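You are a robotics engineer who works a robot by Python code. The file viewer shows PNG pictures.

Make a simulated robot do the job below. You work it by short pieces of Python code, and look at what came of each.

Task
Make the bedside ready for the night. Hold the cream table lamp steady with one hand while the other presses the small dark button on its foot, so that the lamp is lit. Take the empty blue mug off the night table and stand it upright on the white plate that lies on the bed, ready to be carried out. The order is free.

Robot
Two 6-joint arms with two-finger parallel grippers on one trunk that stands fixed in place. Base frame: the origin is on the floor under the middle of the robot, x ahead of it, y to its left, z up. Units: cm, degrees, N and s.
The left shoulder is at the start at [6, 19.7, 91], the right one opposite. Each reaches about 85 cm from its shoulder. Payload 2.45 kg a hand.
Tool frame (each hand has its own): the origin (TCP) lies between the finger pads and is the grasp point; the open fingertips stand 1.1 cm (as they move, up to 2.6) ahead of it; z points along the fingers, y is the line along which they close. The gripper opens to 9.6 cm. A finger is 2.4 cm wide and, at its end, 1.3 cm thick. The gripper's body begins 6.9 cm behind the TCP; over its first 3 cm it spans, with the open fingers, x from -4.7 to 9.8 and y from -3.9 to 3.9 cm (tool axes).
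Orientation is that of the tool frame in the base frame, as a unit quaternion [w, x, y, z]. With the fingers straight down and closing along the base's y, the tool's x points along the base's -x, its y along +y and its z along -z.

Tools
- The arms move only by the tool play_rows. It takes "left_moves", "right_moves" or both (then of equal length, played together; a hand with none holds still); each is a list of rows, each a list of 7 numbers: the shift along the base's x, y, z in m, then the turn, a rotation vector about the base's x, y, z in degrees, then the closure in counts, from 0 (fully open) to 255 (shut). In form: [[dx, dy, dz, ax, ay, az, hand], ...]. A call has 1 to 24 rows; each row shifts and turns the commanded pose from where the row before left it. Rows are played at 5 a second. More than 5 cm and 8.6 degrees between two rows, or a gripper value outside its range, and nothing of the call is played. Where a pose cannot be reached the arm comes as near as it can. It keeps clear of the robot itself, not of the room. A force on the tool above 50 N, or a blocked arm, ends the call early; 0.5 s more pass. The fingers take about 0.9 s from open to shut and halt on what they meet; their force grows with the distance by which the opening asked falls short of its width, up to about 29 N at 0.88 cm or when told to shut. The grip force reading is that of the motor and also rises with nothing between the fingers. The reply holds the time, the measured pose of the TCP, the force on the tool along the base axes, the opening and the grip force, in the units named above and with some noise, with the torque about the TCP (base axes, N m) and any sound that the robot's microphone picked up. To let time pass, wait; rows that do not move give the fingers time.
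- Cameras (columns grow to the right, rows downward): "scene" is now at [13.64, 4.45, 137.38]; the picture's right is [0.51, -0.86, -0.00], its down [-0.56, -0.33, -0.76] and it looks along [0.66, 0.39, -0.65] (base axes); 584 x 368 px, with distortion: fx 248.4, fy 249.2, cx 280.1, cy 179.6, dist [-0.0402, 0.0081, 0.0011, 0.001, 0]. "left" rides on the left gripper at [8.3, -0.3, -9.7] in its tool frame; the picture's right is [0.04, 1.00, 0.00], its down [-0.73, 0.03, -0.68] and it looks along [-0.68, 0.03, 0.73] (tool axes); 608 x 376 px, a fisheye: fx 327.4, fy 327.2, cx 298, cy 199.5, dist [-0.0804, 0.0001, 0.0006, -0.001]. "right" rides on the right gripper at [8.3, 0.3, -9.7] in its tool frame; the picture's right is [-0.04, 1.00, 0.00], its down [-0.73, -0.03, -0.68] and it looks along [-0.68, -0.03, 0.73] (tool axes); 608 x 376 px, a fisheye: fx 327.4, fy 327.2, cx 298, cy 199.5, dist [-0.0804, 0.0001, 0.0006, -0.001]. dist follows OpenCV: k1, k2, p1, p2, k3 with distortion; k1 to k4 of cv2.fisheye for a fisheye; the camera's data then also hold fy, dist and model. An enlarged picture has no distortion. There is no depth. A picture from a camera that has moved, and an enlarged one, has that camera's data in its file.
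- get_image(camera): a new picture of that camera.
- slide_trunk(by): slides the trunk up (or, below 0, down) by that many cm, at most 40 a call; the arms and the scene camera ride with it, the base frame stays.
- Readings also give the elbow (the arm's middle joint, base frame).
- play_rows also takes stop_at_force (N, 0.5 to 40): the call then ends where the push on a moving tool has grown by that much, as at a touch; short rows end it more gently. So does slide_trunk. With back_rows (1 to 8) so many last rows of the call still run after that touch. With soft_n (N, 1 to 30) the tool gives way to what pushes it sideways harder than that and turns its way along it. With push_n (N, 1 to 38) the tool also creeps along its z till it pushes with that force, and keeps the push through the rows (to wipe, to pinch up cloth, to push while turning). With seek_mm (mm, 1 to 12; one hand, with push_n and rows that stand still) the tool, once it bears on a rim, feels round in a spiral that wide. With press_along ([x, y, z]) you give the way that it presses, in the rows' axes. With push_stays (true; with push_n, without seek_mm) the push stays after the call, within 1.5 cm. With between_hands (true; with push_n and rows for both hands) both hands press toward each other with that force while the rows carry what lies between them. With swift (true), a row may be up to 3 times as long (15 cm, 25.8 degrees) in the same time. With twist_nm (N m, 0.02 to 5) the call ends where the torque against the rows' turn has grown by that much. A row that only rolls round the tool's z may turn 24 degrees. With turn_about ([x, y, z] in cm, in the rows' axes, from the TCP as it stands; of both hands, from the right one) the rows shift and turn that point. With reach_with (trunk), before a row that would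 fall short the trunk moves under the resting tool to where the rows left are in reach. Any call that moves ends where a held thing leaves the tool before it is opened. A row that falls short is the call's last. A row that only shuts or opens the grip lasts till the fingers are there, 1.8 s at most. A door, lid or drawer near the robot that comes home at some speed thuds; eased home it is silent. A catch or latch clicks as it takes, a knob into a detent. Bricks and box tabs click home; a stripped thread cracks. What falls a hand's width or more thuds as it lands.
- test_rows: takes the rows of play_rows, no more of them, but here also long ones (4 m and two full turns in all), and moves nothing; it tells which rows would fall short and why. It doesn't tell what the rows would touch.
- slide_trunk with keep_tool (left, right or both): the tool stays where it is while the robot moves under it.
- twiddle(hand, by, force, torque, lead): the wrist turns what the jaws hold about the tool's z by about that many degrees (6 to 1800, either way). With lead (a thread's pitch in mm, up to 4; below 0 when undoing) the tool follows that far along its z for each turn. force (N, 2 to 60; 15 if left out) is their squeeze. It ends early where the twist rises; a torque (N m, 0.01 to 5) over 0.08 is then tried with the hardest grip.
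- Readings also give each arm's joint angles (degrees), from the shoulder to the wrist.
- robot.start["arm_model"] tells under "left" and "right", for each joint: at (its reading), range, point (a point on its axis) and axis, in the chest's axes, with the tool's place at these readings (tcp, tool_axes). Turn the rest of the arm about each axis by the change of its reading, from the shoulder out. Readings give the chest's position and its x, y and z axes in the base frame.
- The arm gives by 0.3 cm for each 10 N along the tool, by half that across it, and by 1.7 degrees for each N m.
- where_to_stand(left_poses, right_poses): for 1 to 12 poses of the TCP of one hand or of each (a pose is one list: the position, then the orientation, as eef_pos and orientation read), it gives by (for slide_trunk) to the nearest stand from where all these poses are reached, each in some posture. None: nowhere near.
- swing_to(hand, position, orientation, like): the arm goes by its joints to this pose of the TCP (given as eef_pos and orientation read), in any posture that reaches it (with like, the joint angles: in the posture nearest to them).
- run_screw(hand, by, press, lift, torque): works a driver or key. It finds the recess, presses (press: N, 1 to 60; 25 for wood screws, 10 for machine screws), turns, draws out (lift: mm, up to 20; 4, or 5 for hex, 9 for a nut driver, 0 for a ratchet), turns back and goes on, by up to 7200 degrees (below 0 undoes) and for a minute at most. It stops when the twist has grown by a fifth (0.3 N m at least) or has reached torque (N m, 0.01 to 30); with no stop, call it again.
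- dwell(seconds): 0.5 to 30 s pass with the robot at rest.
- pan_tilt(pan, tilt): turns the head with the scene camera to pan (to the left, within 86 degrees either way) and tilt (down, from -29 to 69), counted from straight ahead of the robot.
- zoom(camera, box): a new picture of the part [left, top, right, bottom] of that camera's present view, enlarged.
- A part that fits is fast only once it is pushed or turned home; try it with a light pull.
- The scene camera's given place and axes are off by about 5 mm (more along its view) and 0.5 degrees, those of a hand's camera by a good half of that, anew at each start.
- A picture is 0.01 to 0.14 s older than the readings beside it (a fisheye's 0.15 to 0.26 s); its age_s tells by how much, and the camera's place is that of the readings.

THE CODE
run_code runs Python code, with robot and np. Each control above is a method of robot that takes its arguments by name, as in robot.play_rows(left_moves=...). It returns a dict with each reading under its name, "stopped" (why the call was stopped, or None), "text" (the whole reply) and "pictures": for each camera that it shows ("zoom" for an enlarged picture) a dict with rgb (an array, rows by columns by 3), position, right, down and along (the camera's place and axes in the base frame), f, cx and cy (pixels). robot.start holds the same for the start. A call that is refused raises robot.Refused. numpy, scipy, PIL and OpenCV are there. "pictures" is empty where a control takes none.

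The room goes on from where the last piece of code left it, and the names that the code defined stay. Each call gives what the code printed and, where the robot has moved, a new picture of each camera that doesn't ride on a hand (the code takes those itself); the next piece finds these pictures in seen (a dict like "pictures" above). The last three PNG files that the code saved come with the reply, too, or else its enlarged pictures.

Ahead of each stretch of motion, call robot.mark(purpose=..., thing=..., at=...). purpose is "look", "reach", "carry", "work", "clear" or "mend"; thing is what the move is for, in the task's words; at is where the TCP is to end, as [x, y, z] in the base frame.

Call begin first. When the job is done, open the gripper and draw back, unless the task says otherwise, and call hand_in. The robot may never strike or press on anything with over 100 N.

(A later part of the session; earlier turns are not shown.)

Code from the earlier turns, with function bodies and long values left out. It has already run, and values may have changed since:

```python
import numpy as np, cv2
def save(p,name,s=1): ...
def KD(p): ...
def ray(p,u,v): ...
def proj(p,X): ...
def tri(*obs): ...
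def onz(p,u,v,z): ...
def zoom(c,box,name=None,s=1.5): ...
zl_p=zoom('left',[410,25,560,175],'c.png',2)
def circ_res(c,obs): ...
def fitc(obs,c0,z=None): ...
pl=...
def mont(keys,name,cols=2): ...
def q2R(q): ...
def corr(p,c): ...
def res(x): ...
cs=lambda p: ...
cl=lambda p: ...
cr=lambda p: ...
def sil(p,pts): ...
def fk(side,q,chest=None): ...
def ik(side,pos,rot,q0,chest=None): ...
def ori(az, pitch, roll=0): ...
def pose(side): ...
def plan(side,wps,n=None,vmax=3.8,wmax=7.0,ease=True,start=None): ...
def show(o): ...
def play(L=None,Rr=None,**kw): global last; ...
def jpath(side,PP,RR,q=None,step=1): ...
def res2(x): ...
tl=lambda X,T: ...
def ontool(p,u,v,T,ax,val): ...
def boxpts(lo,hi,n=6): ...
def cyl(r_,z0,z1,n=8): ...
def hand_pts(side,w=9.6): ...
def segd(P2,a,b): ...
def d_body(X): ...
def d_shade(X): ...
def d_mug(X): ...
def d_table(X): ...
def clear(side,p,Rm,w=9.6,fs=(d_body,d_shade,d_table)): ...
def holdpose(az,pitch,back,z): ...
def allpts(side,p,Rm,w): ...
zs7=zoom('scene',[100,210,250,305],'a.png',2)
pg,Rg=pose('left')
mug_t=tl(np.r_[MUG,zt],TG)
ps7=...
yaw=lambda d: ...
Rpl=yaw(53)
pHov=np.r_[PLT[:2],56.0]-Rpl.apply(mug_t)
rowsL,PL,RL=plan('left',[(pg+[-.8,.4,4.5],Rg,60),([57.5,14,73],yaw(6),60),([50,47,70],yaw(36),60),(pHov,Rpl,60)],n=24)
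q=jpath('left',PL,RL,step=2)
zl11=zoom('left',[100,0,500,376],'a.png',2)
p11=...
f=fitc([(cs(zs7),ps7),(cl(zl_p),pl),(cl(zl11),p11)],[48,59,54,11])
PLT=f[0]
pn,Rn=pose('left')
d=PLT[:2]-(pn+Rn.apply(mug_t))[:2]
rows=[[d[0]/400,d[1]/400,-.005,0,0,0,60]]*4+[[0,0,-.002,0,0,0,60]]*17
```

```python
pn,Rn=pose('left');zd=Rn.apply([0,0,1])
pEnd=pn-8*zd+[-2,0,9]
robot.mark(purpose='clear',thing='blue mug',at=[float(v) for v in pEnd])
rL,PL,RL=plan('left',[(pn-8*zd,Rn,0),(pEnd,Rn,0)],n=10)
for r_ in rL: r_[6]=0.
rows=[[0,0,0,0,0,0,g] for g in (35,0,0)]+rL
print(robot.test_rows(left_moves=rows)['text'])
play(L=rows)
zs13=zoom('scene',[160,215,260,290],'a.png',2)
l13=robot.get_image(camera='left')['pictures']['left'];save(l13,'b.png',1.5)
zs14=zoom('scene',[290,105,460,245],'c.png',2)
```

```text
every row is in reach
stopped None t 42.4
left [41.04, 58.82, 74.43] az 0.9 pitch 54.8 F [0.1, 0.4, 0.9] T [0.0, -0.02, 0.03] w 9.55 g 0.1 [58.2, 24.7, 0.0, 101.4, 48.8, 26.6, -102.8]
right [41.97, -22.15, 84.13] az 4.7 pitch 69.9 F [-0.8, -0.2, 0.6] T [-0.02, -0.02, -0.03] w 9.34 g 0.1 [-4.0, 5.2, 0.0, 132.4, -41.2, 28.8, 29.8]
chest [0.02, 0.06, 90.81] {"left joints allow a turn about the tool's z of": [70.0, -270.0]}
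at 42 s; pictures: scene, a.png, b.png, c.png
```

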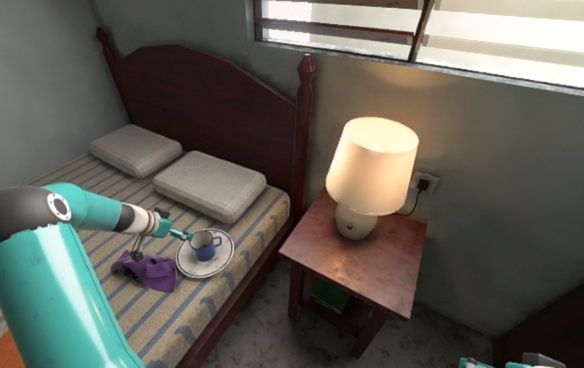

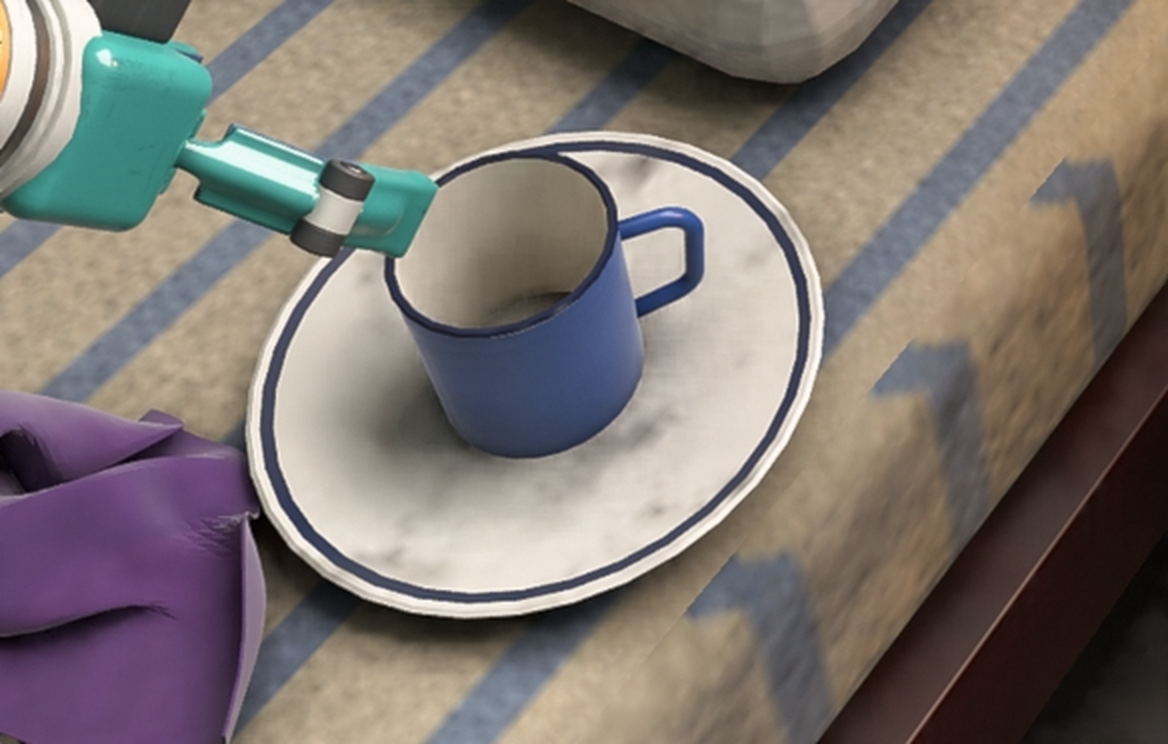

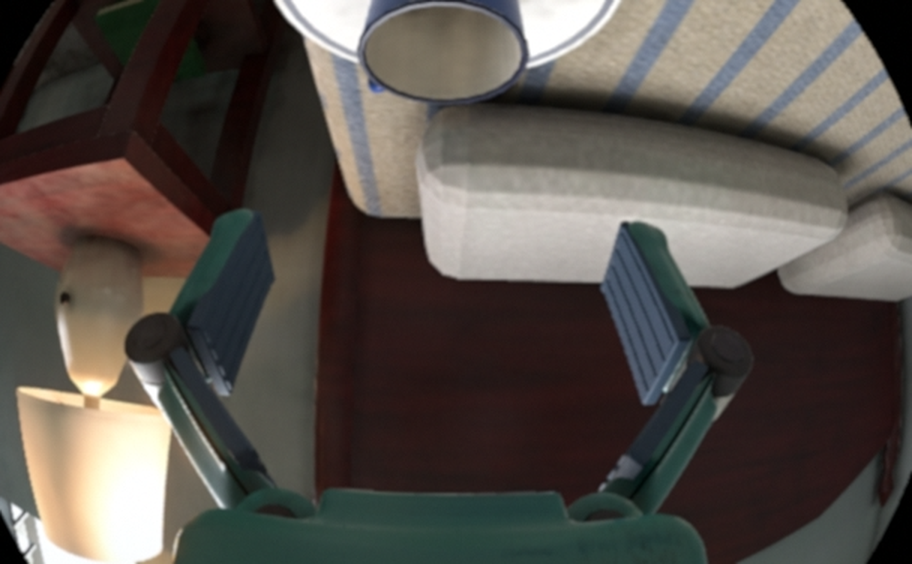

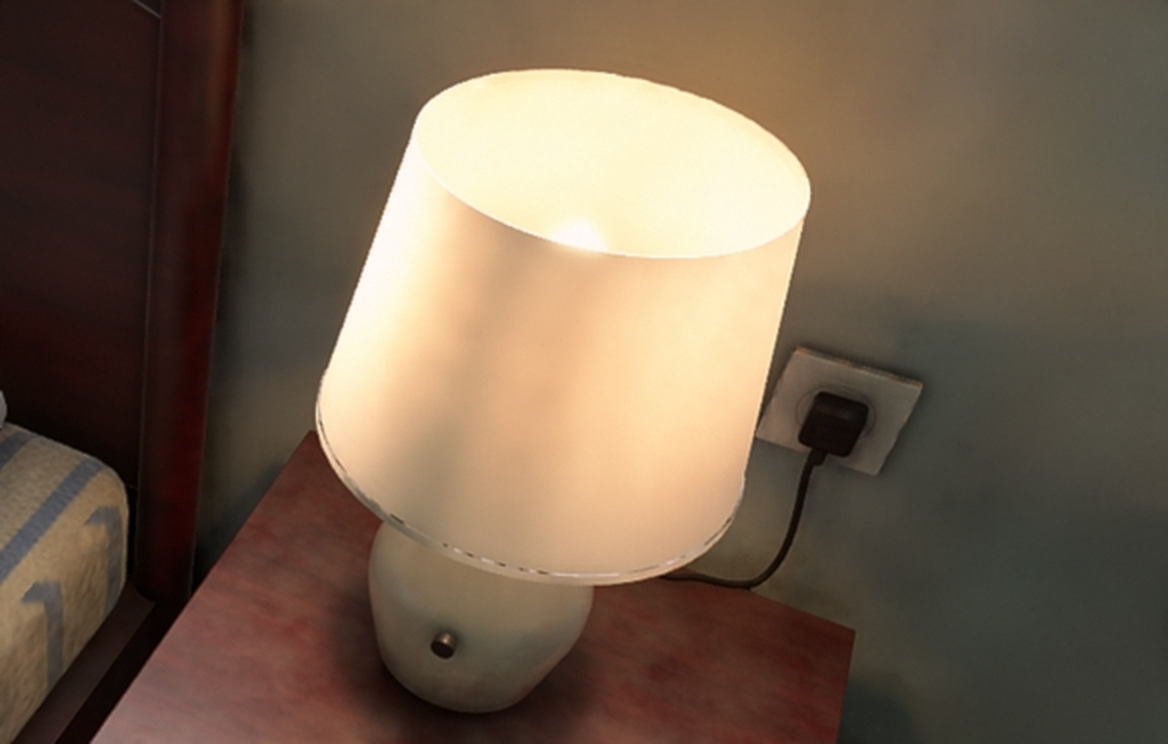

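Request:
hand_in()

```text
Handed in.
```

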